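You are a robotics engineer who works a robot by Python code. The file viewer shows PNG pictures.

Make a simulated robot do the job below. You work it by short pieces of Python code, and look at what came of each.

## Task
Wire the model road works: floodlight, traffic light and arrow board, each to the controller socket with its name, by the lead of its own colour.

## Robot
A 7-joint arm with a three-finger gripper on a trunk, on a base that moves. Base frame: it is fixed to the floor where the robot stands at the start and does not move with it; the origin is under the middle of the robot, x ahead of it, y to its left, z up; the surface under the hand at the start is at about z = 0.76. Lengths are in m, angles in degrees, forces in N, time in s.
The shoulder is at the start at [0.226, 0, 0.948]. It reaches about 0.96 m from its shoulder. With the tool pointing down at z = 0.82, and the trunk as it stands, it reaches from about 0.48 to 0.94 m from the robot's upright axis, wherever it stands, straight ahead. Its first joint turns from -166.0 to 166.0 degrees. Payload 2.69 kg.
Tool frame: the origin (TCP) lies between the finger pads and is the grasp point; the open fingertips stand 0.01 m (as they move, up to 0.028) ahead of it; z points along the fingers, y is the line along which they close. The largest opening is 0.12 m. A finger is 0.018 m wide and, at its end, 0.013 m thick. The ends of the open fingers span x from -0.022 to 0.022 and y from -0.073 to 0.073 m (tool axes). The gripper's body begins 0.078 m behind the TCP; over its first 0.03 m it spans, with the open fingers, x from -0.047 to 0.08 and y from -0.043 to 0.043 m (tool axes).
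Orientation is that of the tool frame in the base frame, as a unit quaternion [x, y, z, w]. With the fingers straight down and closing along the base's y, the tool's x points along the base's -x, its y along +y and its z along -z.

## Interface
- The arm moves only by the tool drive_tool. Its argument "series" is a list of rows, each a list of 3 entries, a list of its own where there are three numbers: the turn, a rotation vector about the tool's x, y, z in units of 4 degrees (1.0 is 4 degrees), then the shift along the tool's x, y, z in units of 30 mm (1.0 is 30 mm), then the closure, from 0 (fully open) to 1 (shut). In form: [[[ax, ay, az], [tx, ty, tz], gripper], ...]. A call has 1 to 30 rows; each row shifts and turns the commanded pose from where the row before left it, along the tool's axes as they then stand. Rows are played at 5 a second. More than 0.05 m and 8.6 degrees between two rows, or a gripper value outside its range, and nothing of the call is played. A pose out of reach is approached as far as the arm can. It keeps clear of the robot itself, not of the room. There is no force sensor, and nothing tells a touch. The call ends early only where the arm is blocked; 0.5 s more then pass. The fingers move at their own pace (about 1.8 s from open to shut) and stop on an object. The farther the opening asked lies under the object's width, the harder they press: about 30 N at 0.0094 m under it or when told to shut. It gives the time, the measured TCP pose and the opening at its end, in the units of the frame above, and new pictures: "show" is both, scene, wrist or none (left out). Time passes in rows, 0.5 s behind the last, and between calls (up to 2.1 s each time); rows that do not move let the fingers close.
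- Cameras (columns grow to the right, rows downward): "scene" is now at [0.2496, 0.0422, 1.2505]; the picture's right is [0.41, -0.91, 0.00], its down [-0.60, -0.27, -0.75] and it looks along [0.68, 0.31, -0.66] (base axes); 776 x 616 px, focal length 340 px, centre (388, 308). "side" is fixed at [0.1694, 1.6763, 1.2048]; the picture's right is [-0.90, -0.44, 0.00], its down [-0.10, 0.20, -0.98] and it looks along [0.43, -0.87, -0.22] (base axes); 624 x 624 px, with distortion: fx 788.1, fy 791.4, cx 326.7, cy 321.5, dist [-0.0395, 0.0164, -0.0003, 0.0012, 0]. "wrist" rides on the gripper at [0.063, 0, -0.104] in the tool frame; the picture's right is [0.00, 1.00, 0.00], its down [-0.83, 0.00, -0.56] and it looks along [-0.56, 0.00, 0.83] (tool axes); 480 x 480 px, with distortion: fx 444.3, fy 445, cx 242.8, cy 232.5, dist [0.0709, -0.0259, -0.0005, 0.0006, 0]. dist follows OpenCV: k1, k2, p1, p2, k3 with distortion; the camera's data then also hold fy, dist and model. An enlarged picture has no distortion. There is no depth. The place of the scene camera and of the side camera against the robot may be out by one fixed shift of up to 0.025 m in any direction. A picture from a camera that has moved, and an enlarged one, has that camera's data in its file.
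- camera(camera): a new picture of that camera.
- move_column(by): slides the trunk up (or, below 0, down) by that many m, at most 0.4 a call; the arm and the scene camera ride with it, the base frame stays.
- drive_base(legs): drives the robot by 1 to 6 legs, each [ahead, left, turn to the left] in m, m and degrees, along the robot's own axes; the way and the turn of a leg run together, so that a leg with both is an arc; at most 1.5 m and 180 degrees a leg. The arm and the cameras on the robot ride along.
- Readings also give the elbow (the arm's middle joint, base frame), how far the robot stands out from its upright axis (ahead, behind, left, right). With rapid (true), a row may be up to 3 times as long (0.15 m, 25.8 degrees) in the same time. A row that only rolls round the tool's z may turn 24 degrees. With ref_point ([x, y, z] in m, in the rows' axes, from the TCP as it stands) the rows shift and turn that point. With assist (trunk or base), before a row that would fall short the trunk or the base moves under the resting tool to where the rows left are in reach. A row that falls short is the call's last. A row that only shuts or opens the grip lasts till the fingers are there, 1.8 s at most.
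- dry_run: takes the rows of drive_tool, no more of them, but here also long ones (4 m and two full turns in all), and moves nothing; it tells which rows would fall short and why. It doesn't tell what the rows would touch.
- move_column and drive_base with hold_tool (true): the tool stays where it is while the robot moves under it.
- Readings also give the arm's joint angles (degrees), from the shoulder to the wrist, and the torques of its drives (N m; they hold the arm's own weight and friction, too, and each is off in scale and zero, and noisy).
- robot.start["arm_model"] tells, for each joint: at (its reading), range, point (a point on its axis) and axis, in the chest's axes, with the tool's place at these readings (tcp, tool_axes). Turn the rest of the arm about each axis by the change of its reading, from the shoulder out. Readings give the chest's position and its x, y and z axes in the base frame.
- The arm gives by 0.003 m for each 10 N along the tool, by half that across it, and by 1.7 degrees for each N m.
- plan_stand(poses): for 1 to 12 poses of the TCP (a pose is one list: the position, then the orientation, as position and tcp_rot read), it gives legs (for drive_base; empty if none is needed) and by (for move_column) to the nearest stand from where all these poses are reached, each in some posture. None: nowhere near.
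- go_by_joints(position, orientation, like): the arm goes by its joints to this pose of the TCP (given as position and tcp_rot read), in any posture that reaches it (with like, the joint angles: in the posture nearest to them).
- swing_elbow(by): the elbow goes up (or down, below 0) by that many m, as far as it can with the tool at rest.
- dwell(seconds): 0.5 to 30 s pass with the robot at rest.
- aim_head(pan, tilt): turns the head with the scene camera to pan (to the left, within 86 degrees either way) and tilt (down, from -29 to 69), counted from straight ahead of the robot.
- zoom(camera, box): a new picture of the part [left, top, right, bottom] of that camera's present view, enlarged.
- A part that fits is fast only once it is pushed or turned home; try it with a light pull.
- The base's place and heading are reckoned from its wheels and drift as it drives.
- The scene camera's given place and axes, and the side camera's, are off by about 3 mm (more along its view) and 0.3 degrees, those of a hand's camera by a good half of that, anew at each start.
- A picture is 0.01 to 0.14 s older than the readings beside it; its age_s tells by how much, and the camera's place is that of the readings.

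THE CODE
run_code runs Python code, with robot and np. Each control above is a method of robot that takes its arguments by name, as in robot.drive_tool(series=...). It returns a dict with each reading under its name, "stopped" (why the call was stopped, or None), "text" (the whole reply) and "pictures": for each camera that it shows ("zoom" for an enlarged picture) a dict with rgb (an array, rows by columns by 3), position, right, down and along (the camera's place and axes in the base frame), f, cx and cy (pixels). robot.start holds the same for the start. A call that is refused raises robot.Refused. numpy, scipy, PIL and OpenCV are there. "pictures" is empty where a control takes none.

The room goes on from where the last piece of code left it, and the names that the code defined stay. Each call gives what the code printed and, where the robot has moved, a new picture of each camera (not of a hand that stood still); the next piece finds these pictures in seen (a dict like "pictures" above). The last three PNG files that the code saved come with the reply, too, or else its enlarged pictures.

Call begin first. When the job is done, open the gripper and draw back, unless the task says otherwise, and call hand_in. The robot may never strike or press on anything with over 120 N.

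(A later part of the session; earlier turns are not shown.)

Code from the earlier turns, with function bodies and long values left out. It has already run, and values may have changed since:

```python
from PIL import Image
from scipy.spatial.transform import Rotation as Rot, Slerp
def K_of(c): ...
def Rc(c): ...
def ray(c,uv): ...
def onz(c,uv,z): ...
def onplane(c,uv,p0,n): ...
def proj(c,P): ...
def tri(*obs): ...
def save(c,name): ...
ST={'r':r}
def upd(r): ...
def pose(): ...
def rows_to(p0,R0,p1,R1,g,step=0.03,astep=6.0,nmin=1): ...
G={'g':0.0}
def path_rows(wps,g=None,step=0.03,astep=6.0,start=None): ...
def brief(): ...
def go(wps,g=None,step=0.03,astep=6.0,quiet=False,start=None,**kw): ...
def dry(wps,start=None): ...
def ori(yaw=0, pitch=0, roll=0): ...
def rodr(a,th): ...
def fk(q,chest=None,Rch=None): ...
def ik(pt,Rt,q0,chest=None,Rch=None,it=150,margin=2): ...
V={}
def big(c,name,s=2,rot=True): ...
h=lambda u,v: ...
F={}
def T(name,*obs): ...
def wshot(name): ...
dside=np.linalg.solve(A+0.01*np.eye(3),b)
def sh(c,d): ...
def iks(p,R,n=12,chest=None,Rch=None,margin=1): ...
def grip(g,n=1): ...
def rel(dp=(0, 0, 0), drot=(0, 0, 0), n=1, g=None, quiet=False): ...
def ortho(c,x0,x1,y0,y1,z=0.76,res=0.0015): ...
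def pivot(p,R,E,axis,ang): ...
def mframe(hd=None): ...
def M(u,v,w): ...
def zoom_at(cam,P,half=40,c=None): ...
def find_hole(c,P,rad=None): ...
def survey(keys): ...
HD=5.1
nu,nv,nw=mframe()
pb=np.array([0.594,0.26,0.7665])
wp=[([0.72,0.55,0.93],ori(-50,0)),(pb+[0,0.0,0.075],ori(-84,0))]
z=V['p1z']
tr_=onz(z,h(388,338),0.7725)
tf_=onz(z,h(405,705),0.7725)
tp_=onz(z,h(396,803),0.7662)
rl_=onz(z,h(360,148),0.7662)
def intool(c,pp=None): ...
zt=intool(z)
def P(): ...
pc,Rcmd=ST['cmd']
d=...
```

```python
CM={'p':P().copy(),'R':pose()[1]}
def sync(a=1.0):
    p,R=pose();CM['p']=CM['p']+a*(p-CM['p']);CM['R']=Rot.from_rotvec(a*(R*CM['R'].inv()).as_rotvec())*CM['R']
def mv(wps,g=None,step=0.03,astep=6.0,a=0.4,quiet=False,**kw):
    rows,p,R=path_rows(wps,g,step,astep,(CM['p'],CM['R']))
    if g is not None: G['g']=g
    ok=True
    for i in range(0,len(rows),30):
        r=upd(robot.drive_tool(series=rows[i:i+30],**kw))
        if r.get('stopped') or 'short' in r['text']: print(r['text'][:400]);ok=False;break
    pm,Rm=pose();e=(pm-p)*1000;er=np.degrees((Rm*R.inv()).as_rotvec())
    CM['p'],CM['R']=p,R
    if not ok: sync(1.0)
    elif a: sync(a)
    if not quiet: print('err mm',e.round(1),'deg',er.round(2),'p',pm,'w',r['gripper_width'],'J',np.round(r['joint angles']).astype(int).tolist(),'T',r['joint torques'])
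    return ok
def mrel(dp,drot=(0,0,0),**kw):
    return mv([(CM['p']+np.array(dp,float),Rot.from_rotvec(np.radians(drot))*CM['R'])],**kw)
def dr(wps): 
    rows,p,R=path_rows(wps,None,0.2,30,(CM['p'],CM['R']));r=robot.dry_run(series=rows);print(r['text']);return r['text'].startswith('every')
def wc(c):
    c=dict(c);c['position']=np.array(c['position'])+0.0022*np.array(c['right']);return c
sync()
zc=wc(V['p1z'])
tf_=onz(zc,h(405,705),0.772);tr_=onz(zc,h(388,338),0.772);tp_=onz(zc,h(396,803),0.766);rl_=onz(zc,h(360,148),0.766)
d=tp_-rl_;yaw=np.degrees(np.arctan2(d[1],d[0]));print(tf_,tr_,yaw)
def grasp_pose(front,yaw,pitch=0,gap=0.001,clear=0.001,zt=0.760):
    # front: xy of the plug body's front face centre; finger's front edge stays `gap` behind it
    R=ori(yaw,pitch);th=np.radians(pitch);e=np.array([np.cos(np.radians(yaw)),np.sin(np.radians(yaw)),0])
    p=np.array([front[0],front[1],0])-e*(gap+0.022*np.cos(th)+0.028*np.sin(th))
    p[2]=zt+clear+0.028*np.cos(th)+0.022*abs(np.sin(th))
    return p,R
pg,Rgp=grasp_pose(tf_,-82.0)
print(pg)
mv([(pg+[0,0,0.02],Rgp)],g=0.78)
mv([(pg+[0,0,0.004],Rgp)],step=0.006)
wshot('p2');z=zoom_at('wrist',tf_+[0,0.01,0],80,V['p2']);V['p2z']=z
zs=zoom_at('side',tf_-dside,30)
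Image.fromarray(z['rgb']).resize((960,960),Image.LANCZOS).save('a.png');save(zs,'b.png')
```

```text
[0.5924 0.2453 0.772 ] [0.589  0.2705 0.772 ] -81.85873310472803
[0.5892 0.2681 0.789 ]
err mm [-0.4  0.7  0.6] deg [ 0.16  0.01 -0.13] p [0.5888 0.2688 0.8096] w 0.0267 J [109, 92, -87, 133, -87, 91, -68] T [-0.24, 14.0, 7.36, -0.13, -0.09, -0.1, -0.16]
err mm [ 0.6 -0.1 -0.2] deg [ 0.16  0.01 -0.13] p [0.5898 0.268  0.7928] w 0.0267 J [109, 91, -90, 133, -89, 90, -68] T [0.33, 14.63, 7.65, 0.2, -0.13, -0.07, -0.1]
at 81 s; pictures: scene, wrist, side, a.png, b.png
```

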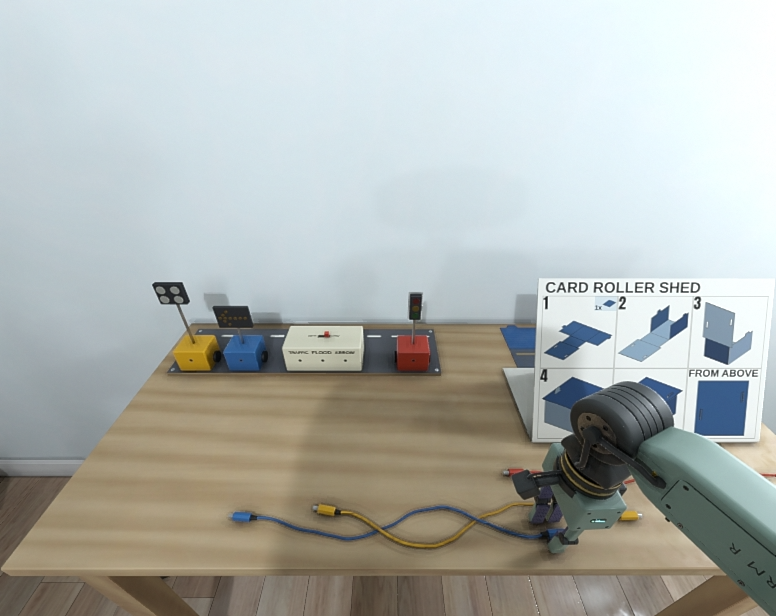

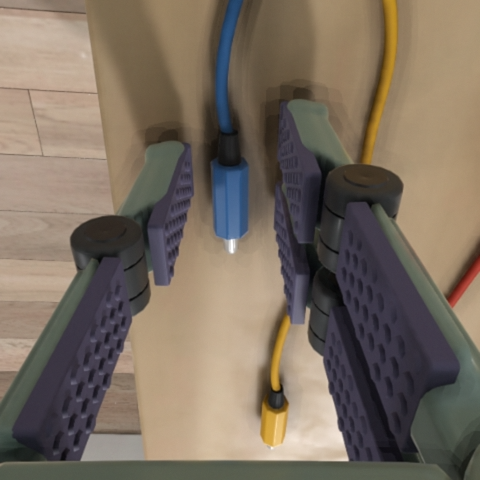

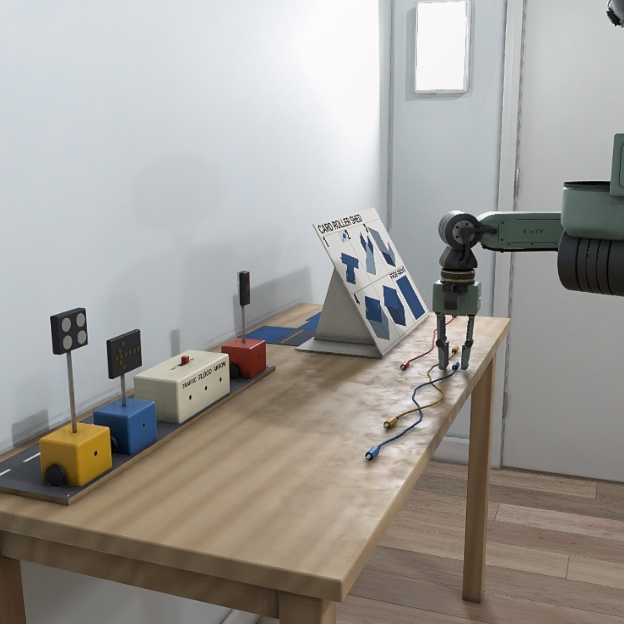

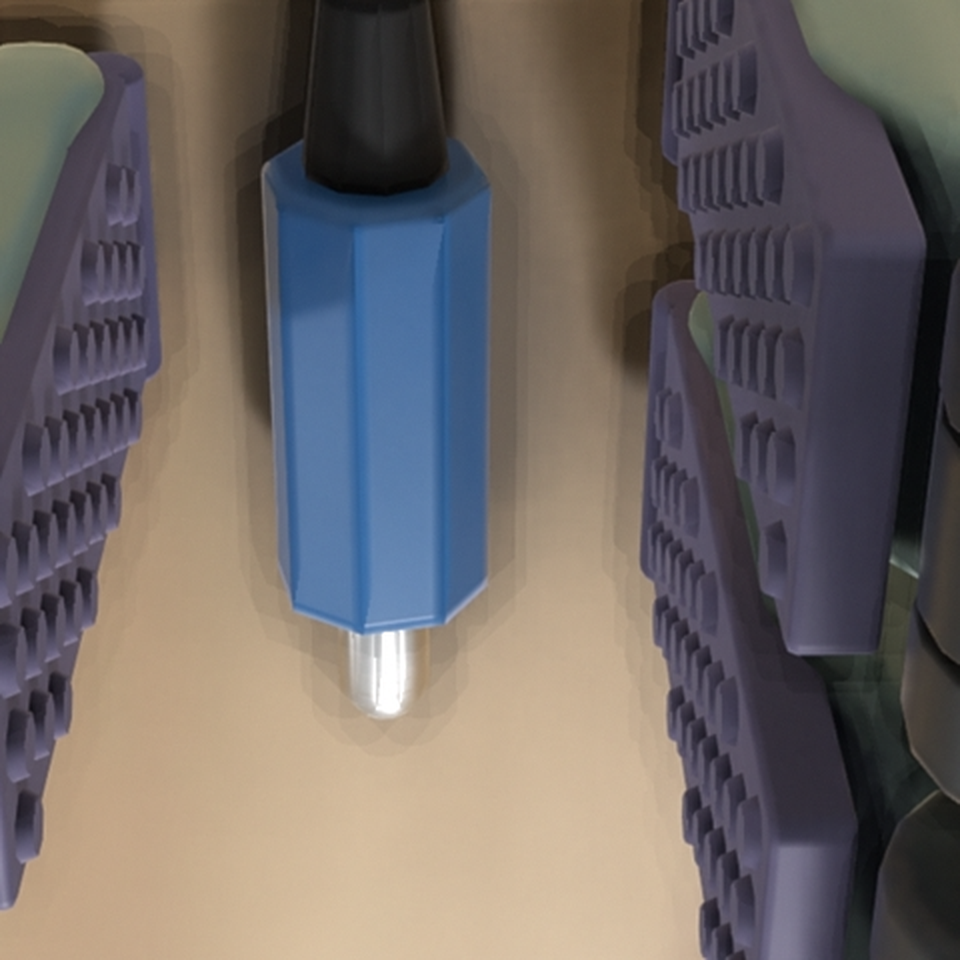

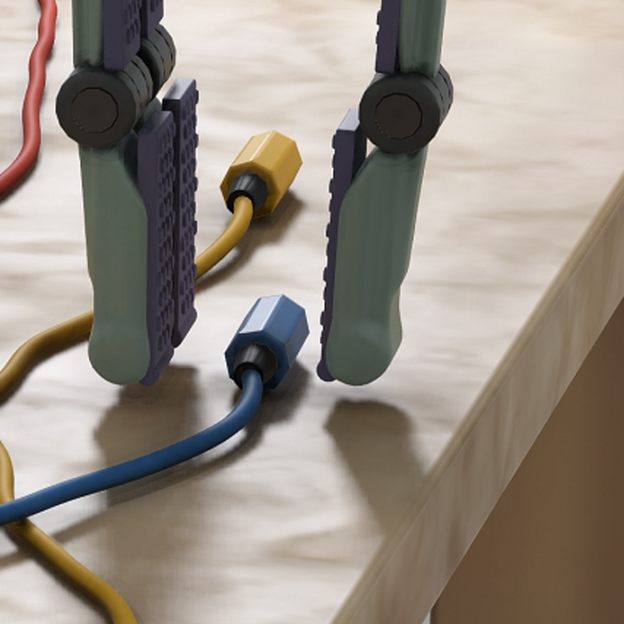

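```python
zt=intool(wc(V['p2z']))
zz=P()[2]-0.772
print('front',onplane(zt,h(403,625),[0,0,zz],[0,0,1]),'rear',onplane(zt,h(401,222),[0,0,zz],[0,0,1]),'tip',onplane(zt,h(385,719),[0,0,zz+0.006],[0,0,1]))
for nm,uv in [('ff front',h(643,575)),('ff rear',h(656,290)),('rf front',h(664,155)),('sf rear',h(143,60)),('sf front',h(160,370))]:
    print(nm,onplane(zt,uv,[0,0,0.0275],[0,0,1]))
```

```text
front [-0.0223 -0.0012  0.0208] rear [ 0.0028 -0.0012  0.0208] tip [-0.0334 -0.0025  0.0268]
ff front [-0.0233  0.0128  0.0275]
ff rear [-0.0045  0.0126  0.0275]
rf front [0.0035 0.0127 0.0275]
sf rear [ 0.0087 -0.0148  0.0275]
sf front [-0.0097 -0.0149  0.0275]
at 81 s; pictures: none, as the robot has not moved
```

```python
mrel(CM['R'].apply([0.0012,-0.0005,0])+[0,0,-0.0035],step=0.002)
grip(0.86);grip(1.0);brief()
wshot('p3');z=robot.zoom(camera='wrist',box=[153,110,313,270])['pictures']['zoom'];V['p3z']=z
zs=zoom_at('side',tf_-dside,30)
big(z,'a.png');save(zs,'b.png')
```

```text
err mm [-0.7 -0.8 -0. ] deg [ 0.1   0.01 -0.08] p [0.5881 0.2684 0.7894] w 0.0267 J [109, 91, -90, 133, -90, 89, -68] T [0.45, 13.96, 7.59, 0.31, -0.09, -0.07, -0.14]
t 83.0 p [0.5881, 0.2684, 0.7894] q [0.657, 0.754, 0.001, -0.001] w 0.0126 
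 J [108.7, 90.6, -90.2, 133.2, -89.6, 89.4, -67.7] elb [0.2587, 0.1176, 1.0288] 
 T [0.06, 14.28, 7.67, -0.03, -0.03, 0.0, -0.18] base [0.0799, 0.4528, 5.7] chest [0.2082, 0.466, 1.0236]
at 83 s; pictures: scene, wrist, side, a.png, b.png
```

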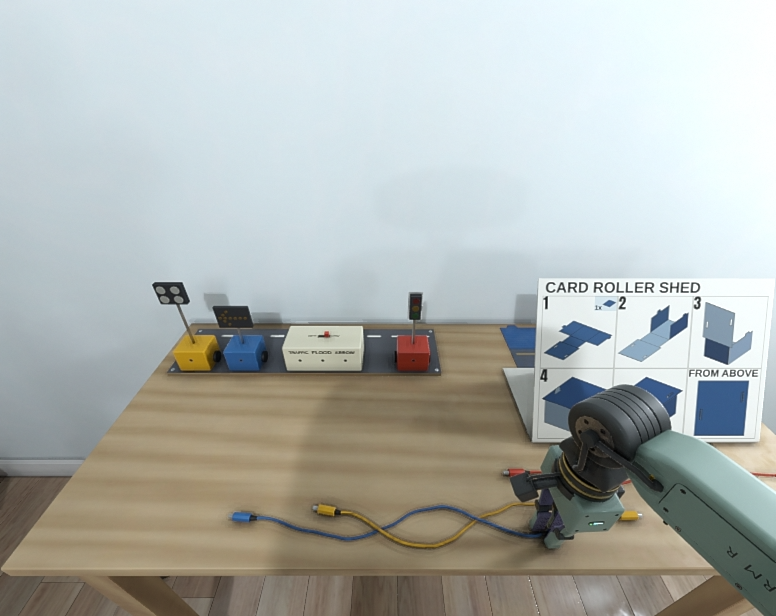

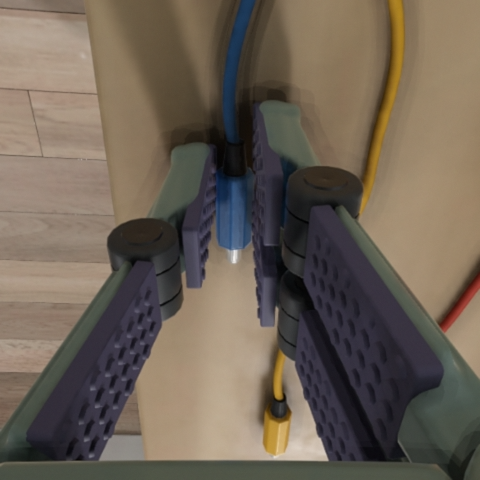

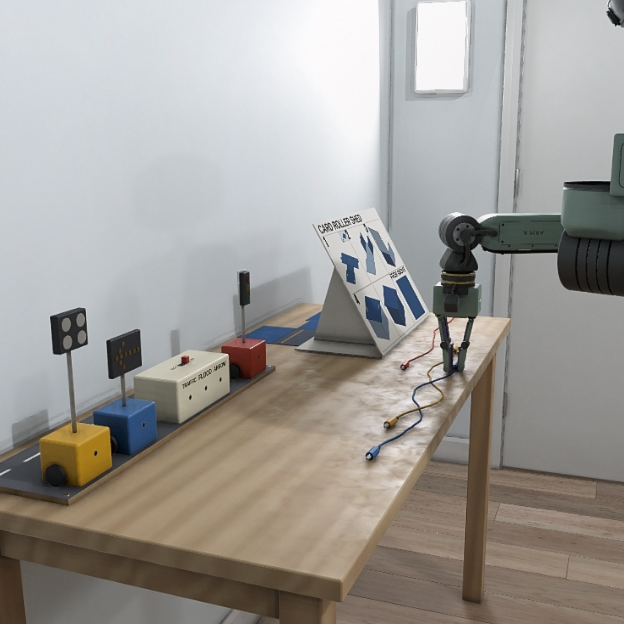

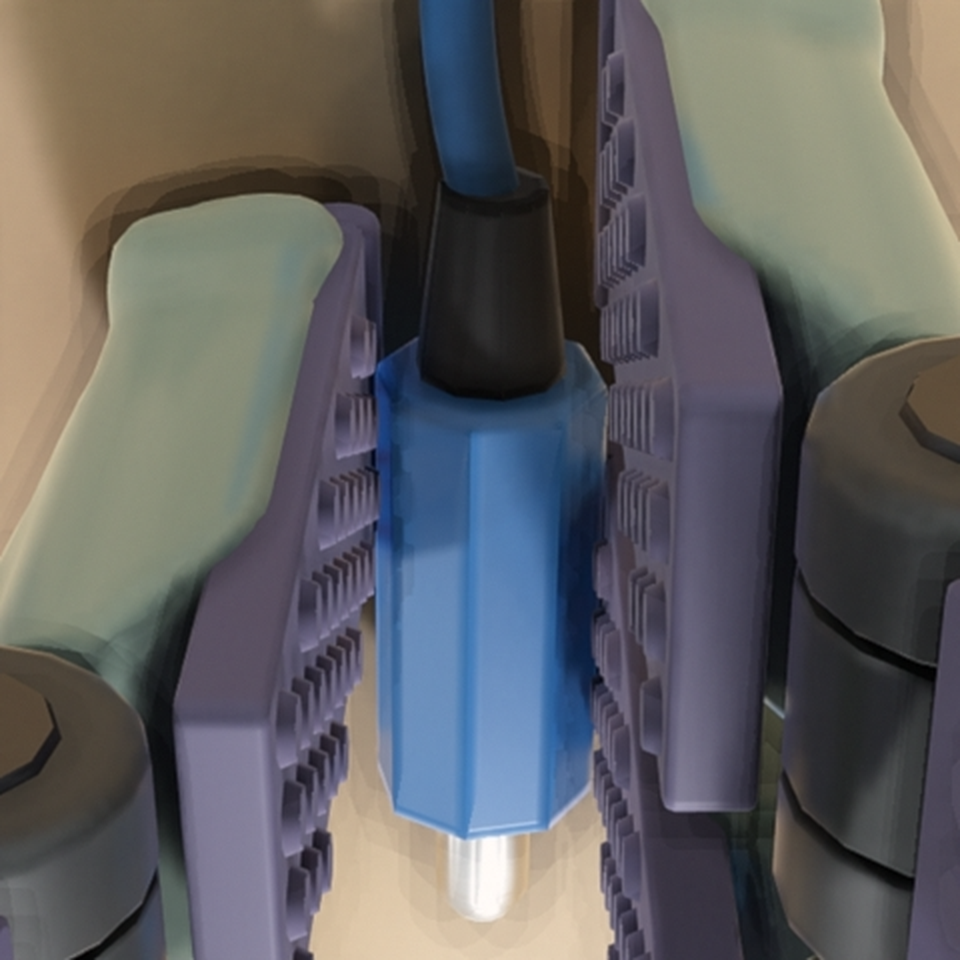

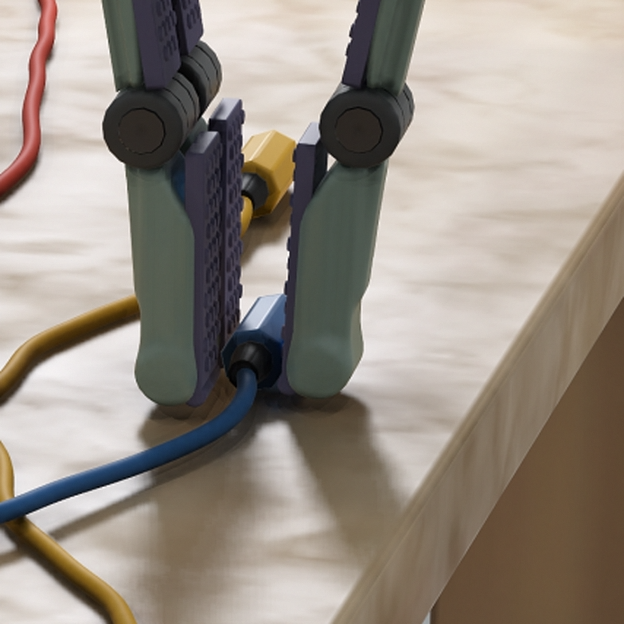

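```python
TIP=np.array([-0.0345,0.0,0.0234])  # pin tip in the tool frame (estimate)
def tcp_for(tipP,R,tip=None): return np.array(tipP)-R.apply(TIP if tip is None else tip)
mrel([0,0,0.05],step=0.015)
c0=np.array([0.58,0.53])
wp=[]
for a in (-65,-45,-25,-5):
    wp.append(([c0[0]+0.25*np.cos(np.radians(a))*(1 if a<-30 else 0.95),c0[1]+0.25*np.sin(np.radians(a)),0.85],ori(a,0)))
Rin=ori(HD,0)
wp.append((tcp_for(F['ARROW']+M(-0.03,0,0.0),Rin),Rin))
if dr(wp): mv(wp,step=0.02,astep=5)
wshot('i1');z=robot.zoom(camera='wrist',box=[153,160,313,320])['pictures']['zoom'];V['i1z']=z
zs=zoom_at('side',F['ARROW']+M(-0.02,0,0)-dside,40)
big(z,'a.png');save(zs,'b.png')
```

```text
err mm [-0.1  0.2 -0.1] deg [ 0.06  0.   -0.05] p [0.5884 0.2691 0.8393] w 0.0126 J [109, 94, -83, 133, -82, 92, -68] T [-0.3, 14.23, 7.38, -0.81, -0.13, -0.04, -0.12]
every row is in reach
err mm [-0.2  0.8  0.7] deg [0.11 0.01 0.06] p [0.8175 0.6231 0.8296] w 0.0126 J [38, 94, -88, 96, -85, 91, -121] T [0.4, 19.49, 9.4, -0.02, -0.07, -0.08, -0.2]
at 92 s; pictures: scene, wrist, side, a.png, b.png
```

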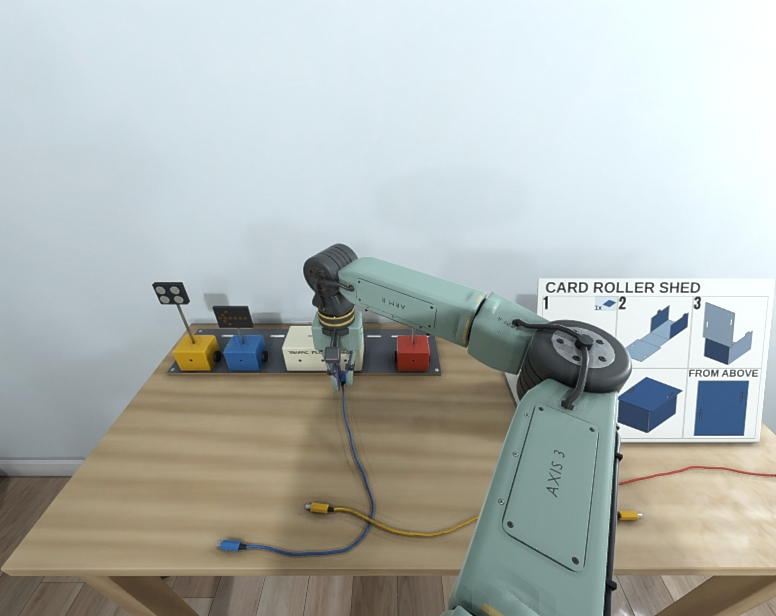

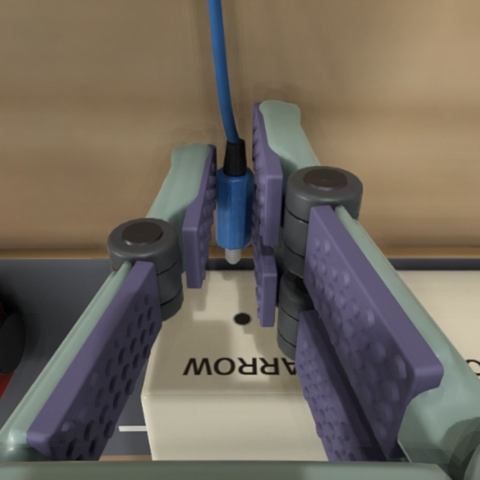

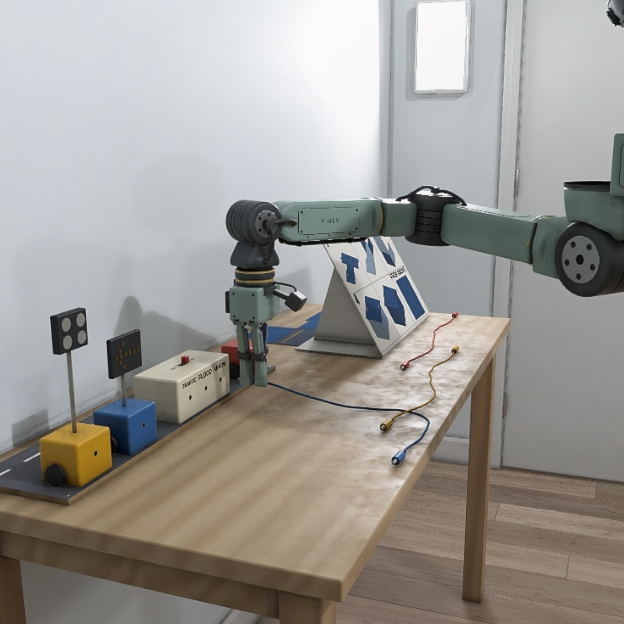

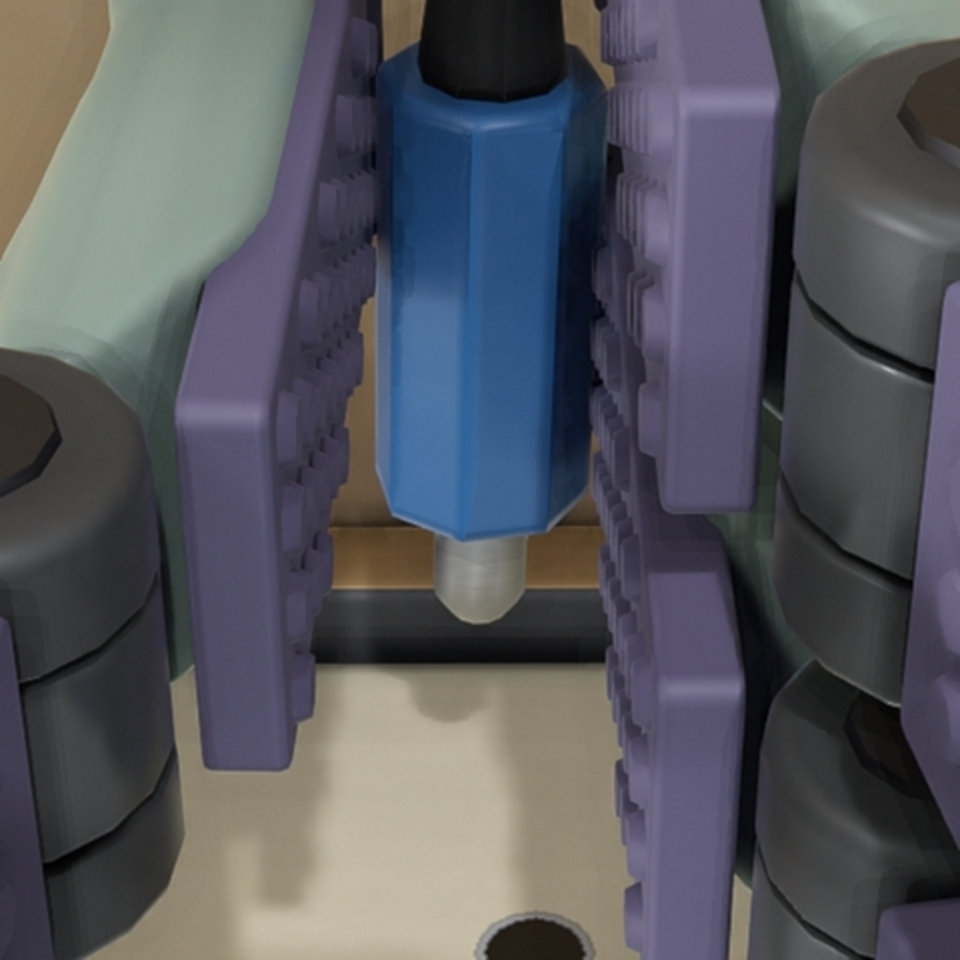

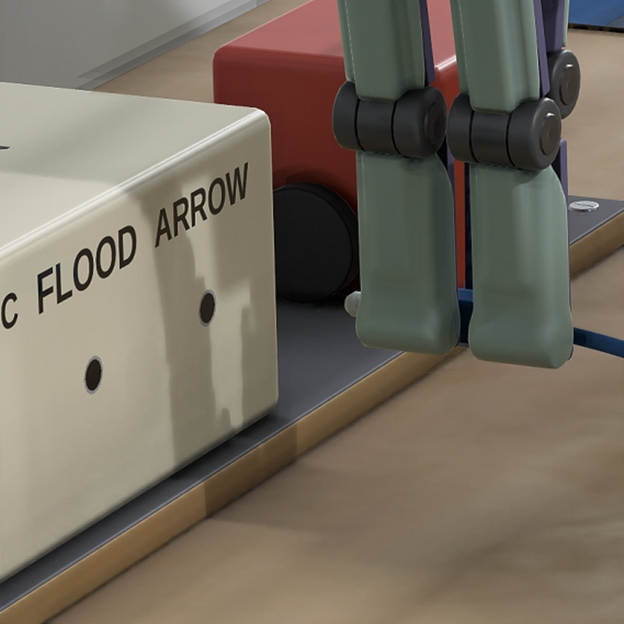

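```python
def look(key,tag,sbox=26):
    S=F[key]
    zw=robot.zoom(camera='wrist',box=[194,220,274,300])['pictures']['zoom']
    zs=zoom_at('side',S+M(-0.008,0,0)-dside,sbox)
    V[tag]=(zw,zs,pose())
    a=np.array(Image.fromarray(zw['rgb']).resize((960,960),Image.LANCZOS));b=np.array(Image.fromarray(zs['rgb']).resize((936,936),Image.LANCZOS))
    Image.fromarray(a).save('a.png');Image.fromarray(b).save('b.png')
    return zw,zs
mrel(M(0.022,0.0025,0),step=0.008)
zw,zs=look('ARROW','i2')
```

```text
err mm [-0.1 -0.4  1.2] deg [0.18 0.01 0.03] p [0.8392 0.6266 0.8304] w 0.0126 J [36, 94, -88, 91, -86, 91, -124] T [0.7, 21.74, 9.09, -0.23, -0.13, -0.07, -0.11]
at 98 s; pictures: scene, wrist, side, a.png, b.png
```

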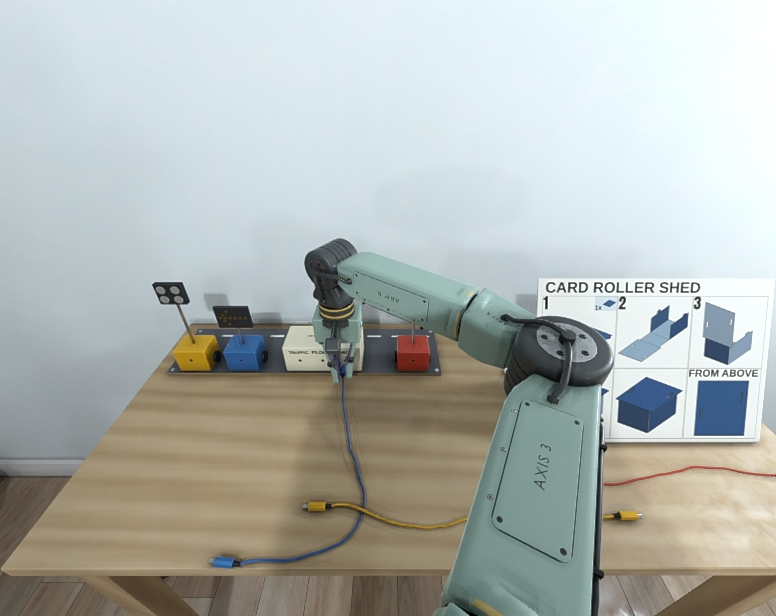

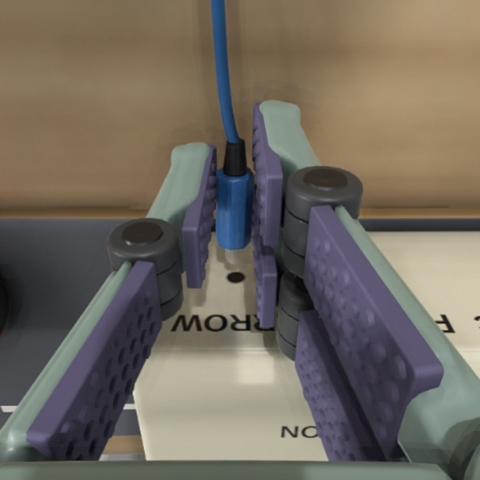

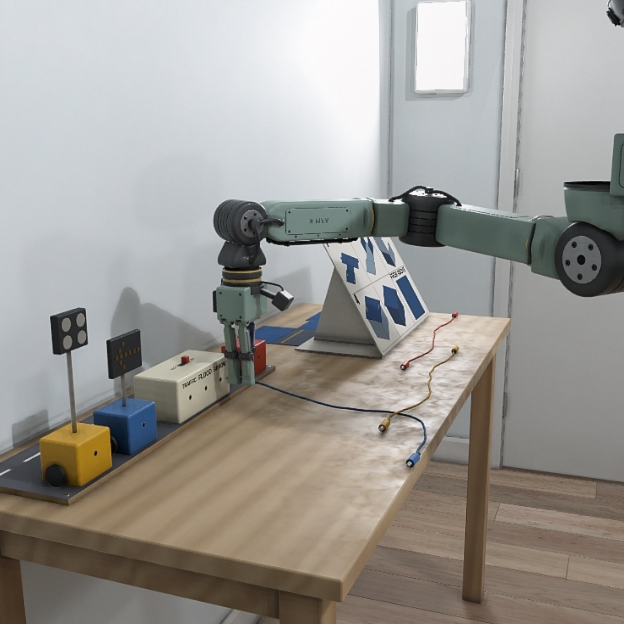

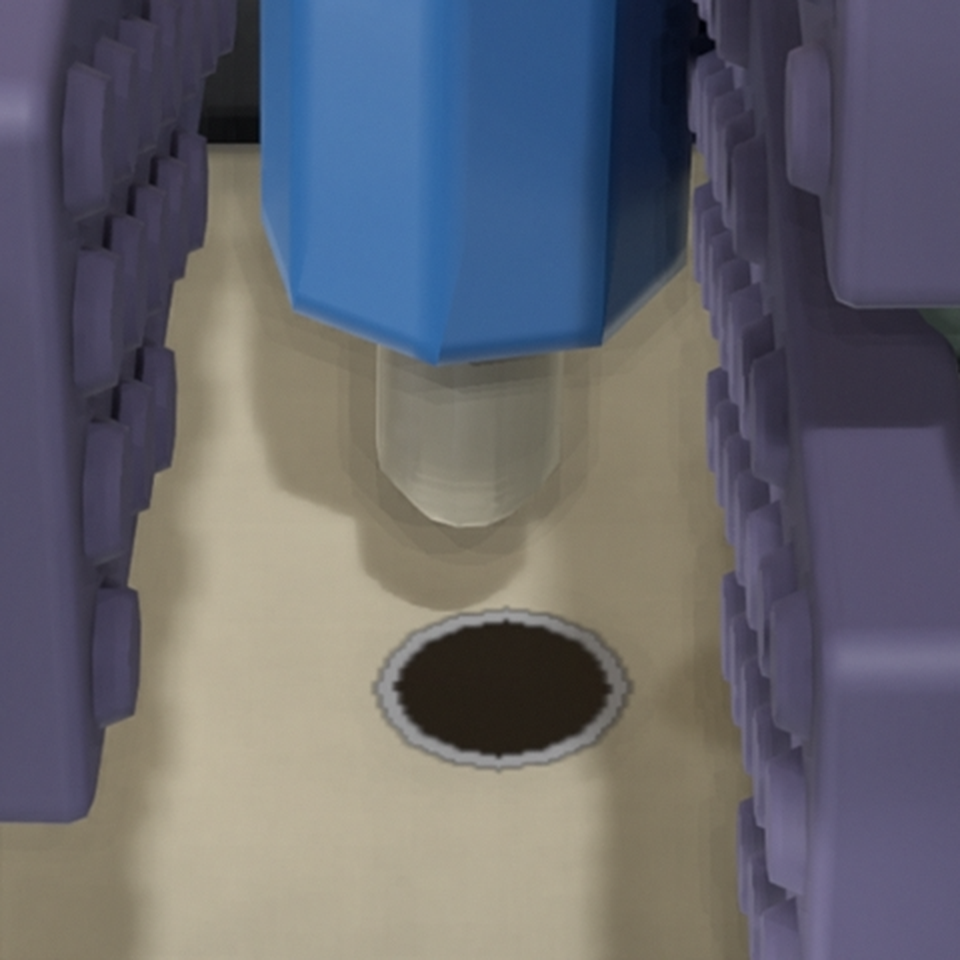

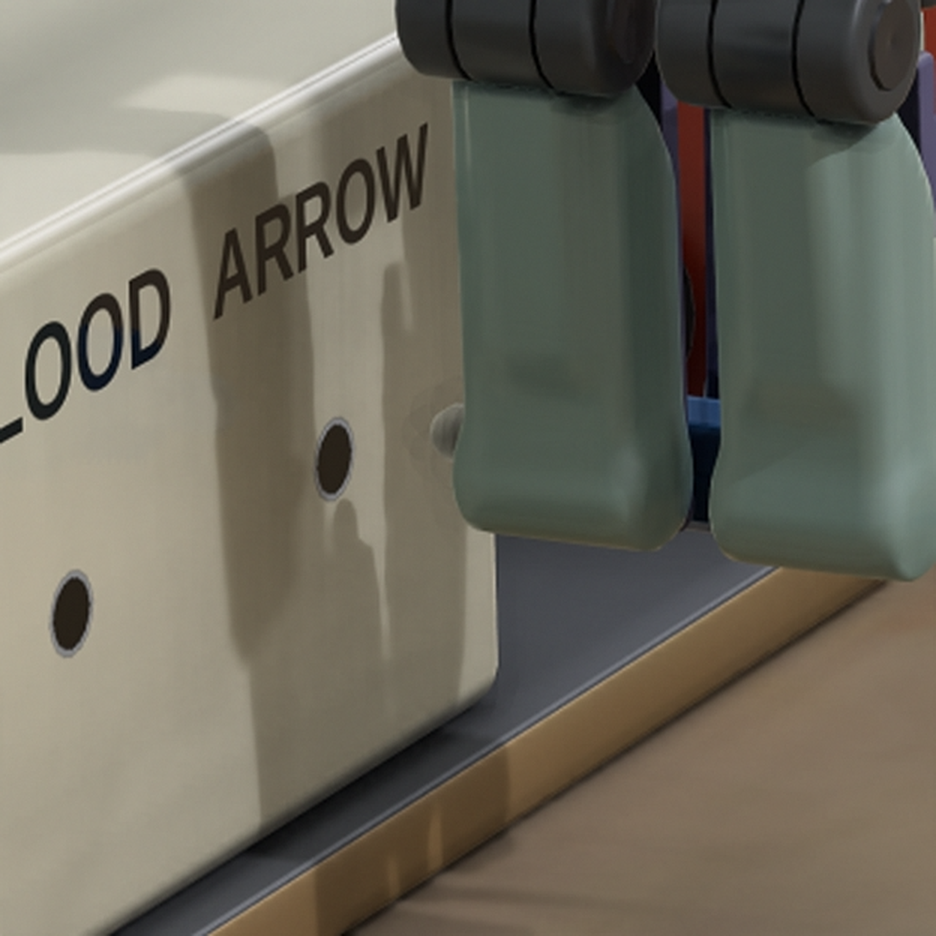

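```python
c0_=seen['scene']
z1=robot.zoom(camera='scene',box=[180,480,400,600])['pictures']['zoom']
print(onz(c0_,(224,562),0.766),onz(c0_,(224,571),0.76))
save(z1,'a.png')
zw,zs,_=V['i2']
def relpin(key,zw,pw,sw,zs,ps,ss):
    S=F[key];cams=[]
    for c,pp,s in ((zw,pw,sw),(zs,ps,ss)):
        o,v=ray(c,s);d=(S-o)-v*((S-o)@v);cams.append((sh(c,d),pp))
    p,e=tri(*cams);d=p-S
    print('pin centre rel. socket u,v,w mm',np.array([d@nu,d@nv,d[2]])*1000,'res',np.round(np.array(e)*1000,2));return np.array([d@nu,d@nv,d[2]])
hs=lambda u,v:(u/1.5-0.17,v/1.5-0.17)
d=relpin('ARROW',zw,h(469,434),h(503,689),zs,hs(459,430),hs(334,459))
print(CM['R'].inv().apply(F['ARROW']+M(*d)-CM['p']))
```

```text
[0.5096 0.7307 0.766 ] [0.5011 0.7281 0.76  ]
pin centre rel. socket u,v,w mm [-12.7935  -0.9004   3.9236] res [0.06 0.06]
[-0.0298 -0.0036  0.0203]
at 99 s; pictures: a.png
```

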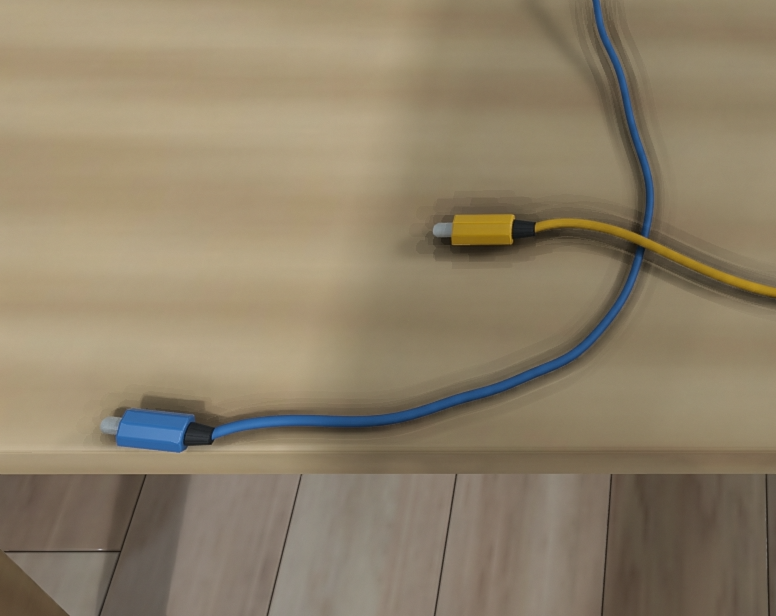

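```python
A_=F['ARROW']
wp=[(A_+M(-0.055,0.03,0.06),ori(15,0)),(A_+M(-0.07,0.12,0.075),ori(35,0)),(A_+M(-0.075,0.24,0.08),ori(45,0))]
if dr(wp): mv(wp,step=0.025,astep=6)
```

```text
every row is in reach
err mm [-1. -1.  0.] deg [ 0.    0.   -0.18] p [0.7849 0.8594 0.8855] w 0.0126 J [4, 98, -86, 73, -83, 96, -150] T [0.38, 22.98, 8.26, -0.35, -0.12, -0.11, -0.09]
at 102 s; pictures: scene, wrist, side
```

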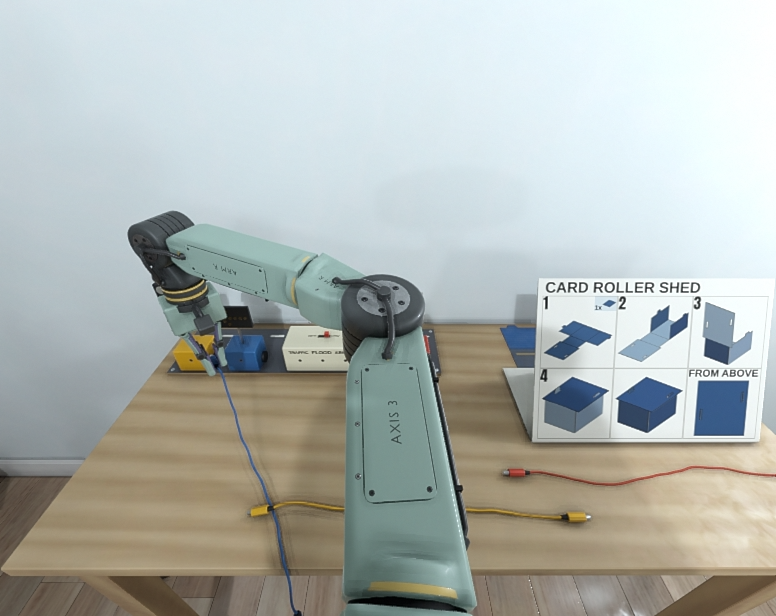

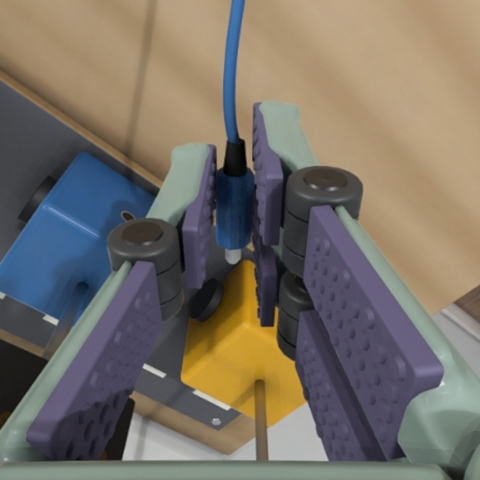

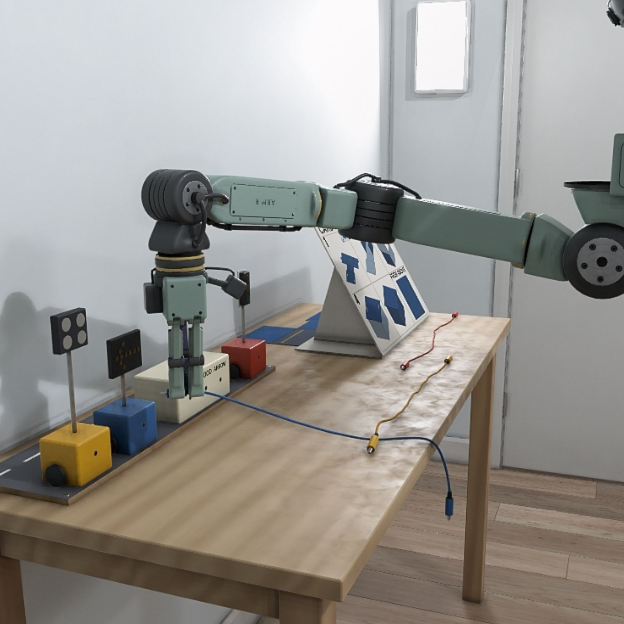

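```python
z1=robot.zoom(camera='side',box=[340,400,470,530])['pictures']['zoom'];save(z1,'a.png')
z2=robot.zoom(camera='scene',box=[210,470,350,580])['pictures']['zoom'];save(z2,'b.png')
print(onz(seen['scene'],(272,509),0.764),onz(seen['scene'],(288,570),0.764))
```

```text
[0.5859 0.6902 0.764 ] [0.5098 0.6374 0.764 ]
at 103 s; pictures: a.png, b.png
```

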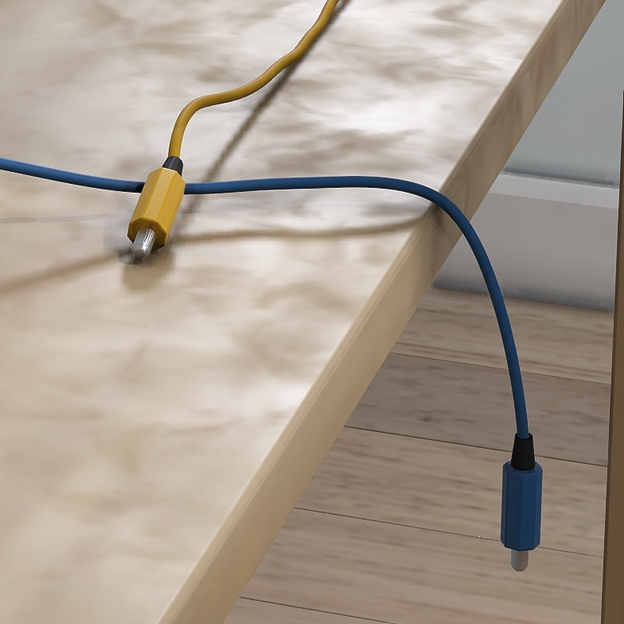

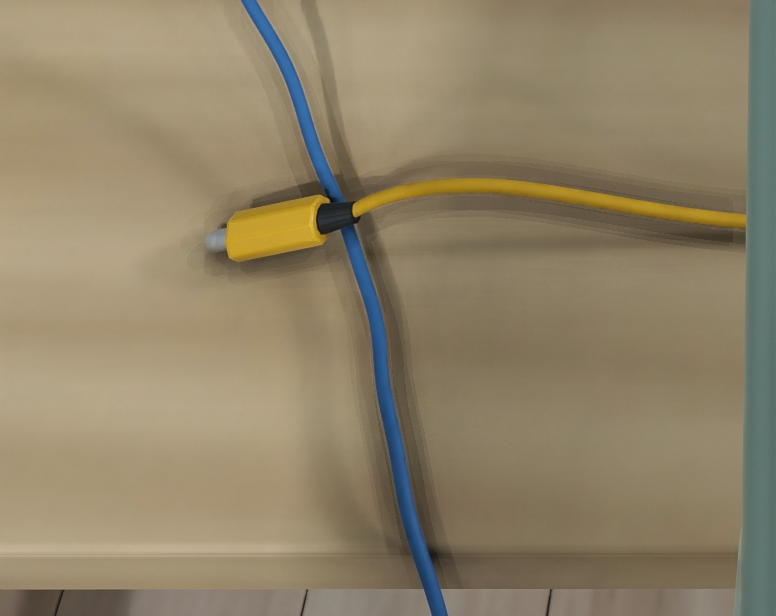

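```python
mv([(CM['p']+[0,0,0.05],ori(40,0))],step=0.015)
r=upd(robot.drive_base(legs=[[0,0.2,0]])); brief(); sync()
```

```text
err mm [1.6 0.9 1.3] deg [0.   0.   0.24] p [0.7871 0.8609 0.9368] w 0.0126 J [3, 102, -84, 70, -81, 99, -146] T [0.69, 23.76, 8.22, -0.73, -0.06, -0.15, -0.09]
t 107.0 p [0.7671, 1.0641, 0.9378] q [-0.346, 0.938, 0.0, 0.0] w 0.0126 
 J [2.8, 101.6, -84.5, 69.9, -80.9, 99.0, -146.3] elb [0.6363, 0.7329, 1.1088] 
 T [0.26, 23.29, 8.03, -0.58, -0.02, -0.08, -0.17] base [0.0646, 0.6578, 5.8] chest [0.1877, 0.6669, 1.0346]
at 107 s; pictures: scene, wrist, side
```

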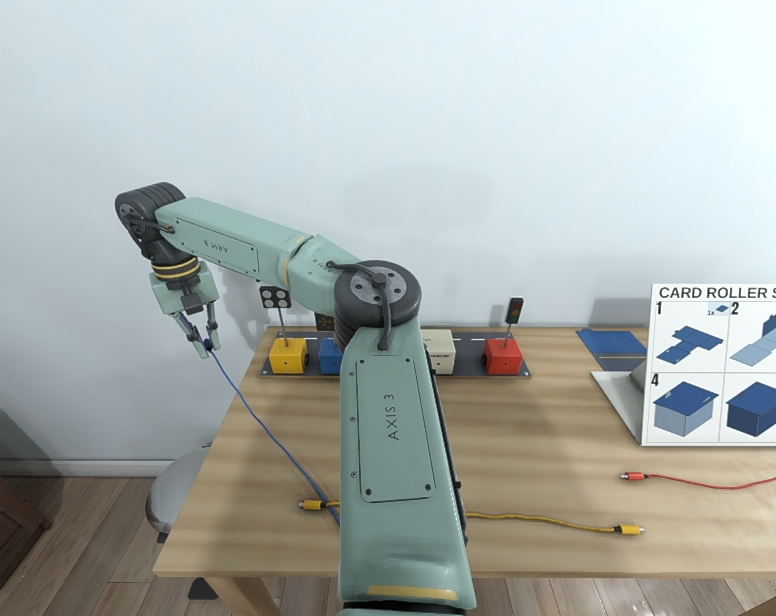

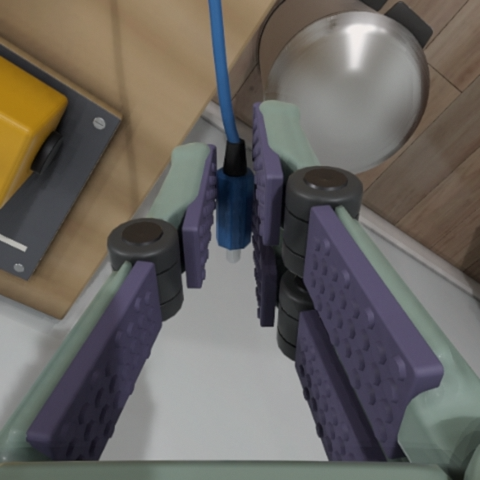

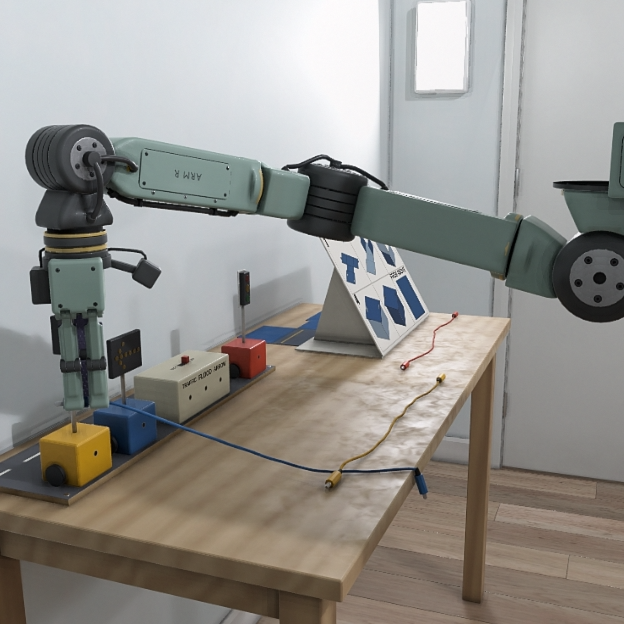

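```python
wp=[([0.76,1.02,1.05],ori(40,15)),([0.76,0.97,1.15],ori(40,30))]
if dr(wp): mv(wp,step=0.015,astep=4)
z1=robot.zoom(camera='side',box=[270,380,470,530])['pictures']['zoom'];save(z1,'a.png')
```

```text
every row is in reach
err mm [-0.2 -1.8  0.1] deg [ 0.34 -0.11  0.04] p [0.7598 0.9682 1.1501] w 0.0126 J [29, 113, -62, 94, -82, 91, -142] T [-0.37, 16.74, 7.6, -3.02, -0.6, -0.76, -0.14]
at 112 s; pictures: scene, wrist, side, a.png
```

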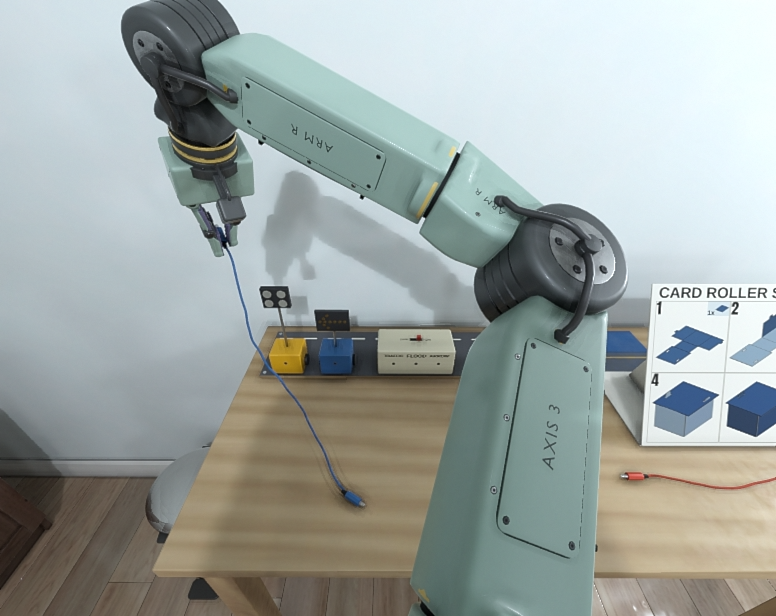

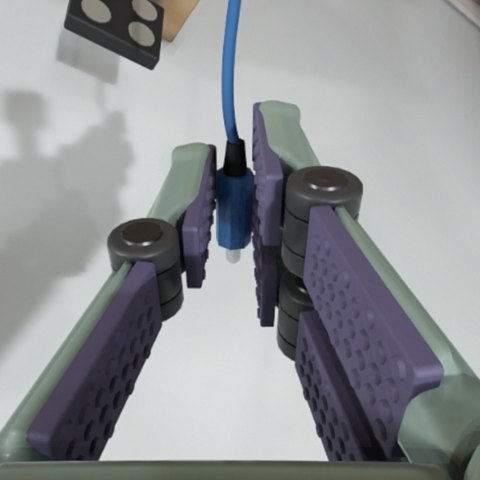

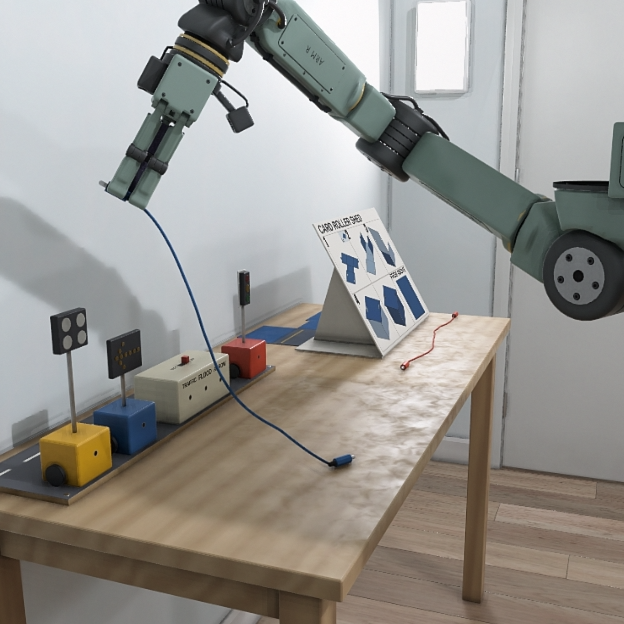

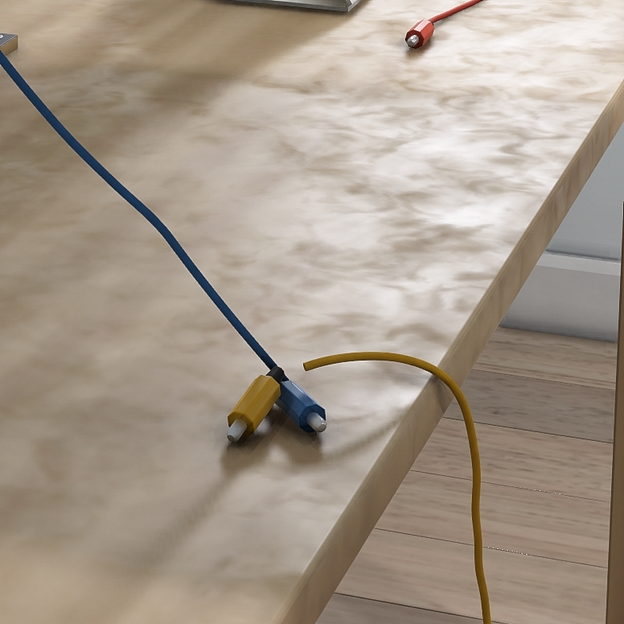

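```python
r=upd(robot.aim_head(pan=5,tilt=68));cf=r['pictures']['scene'];save(cf,'a.png')
```

```text
at 115 s; pictures: scene, wrist, side, a.png
```

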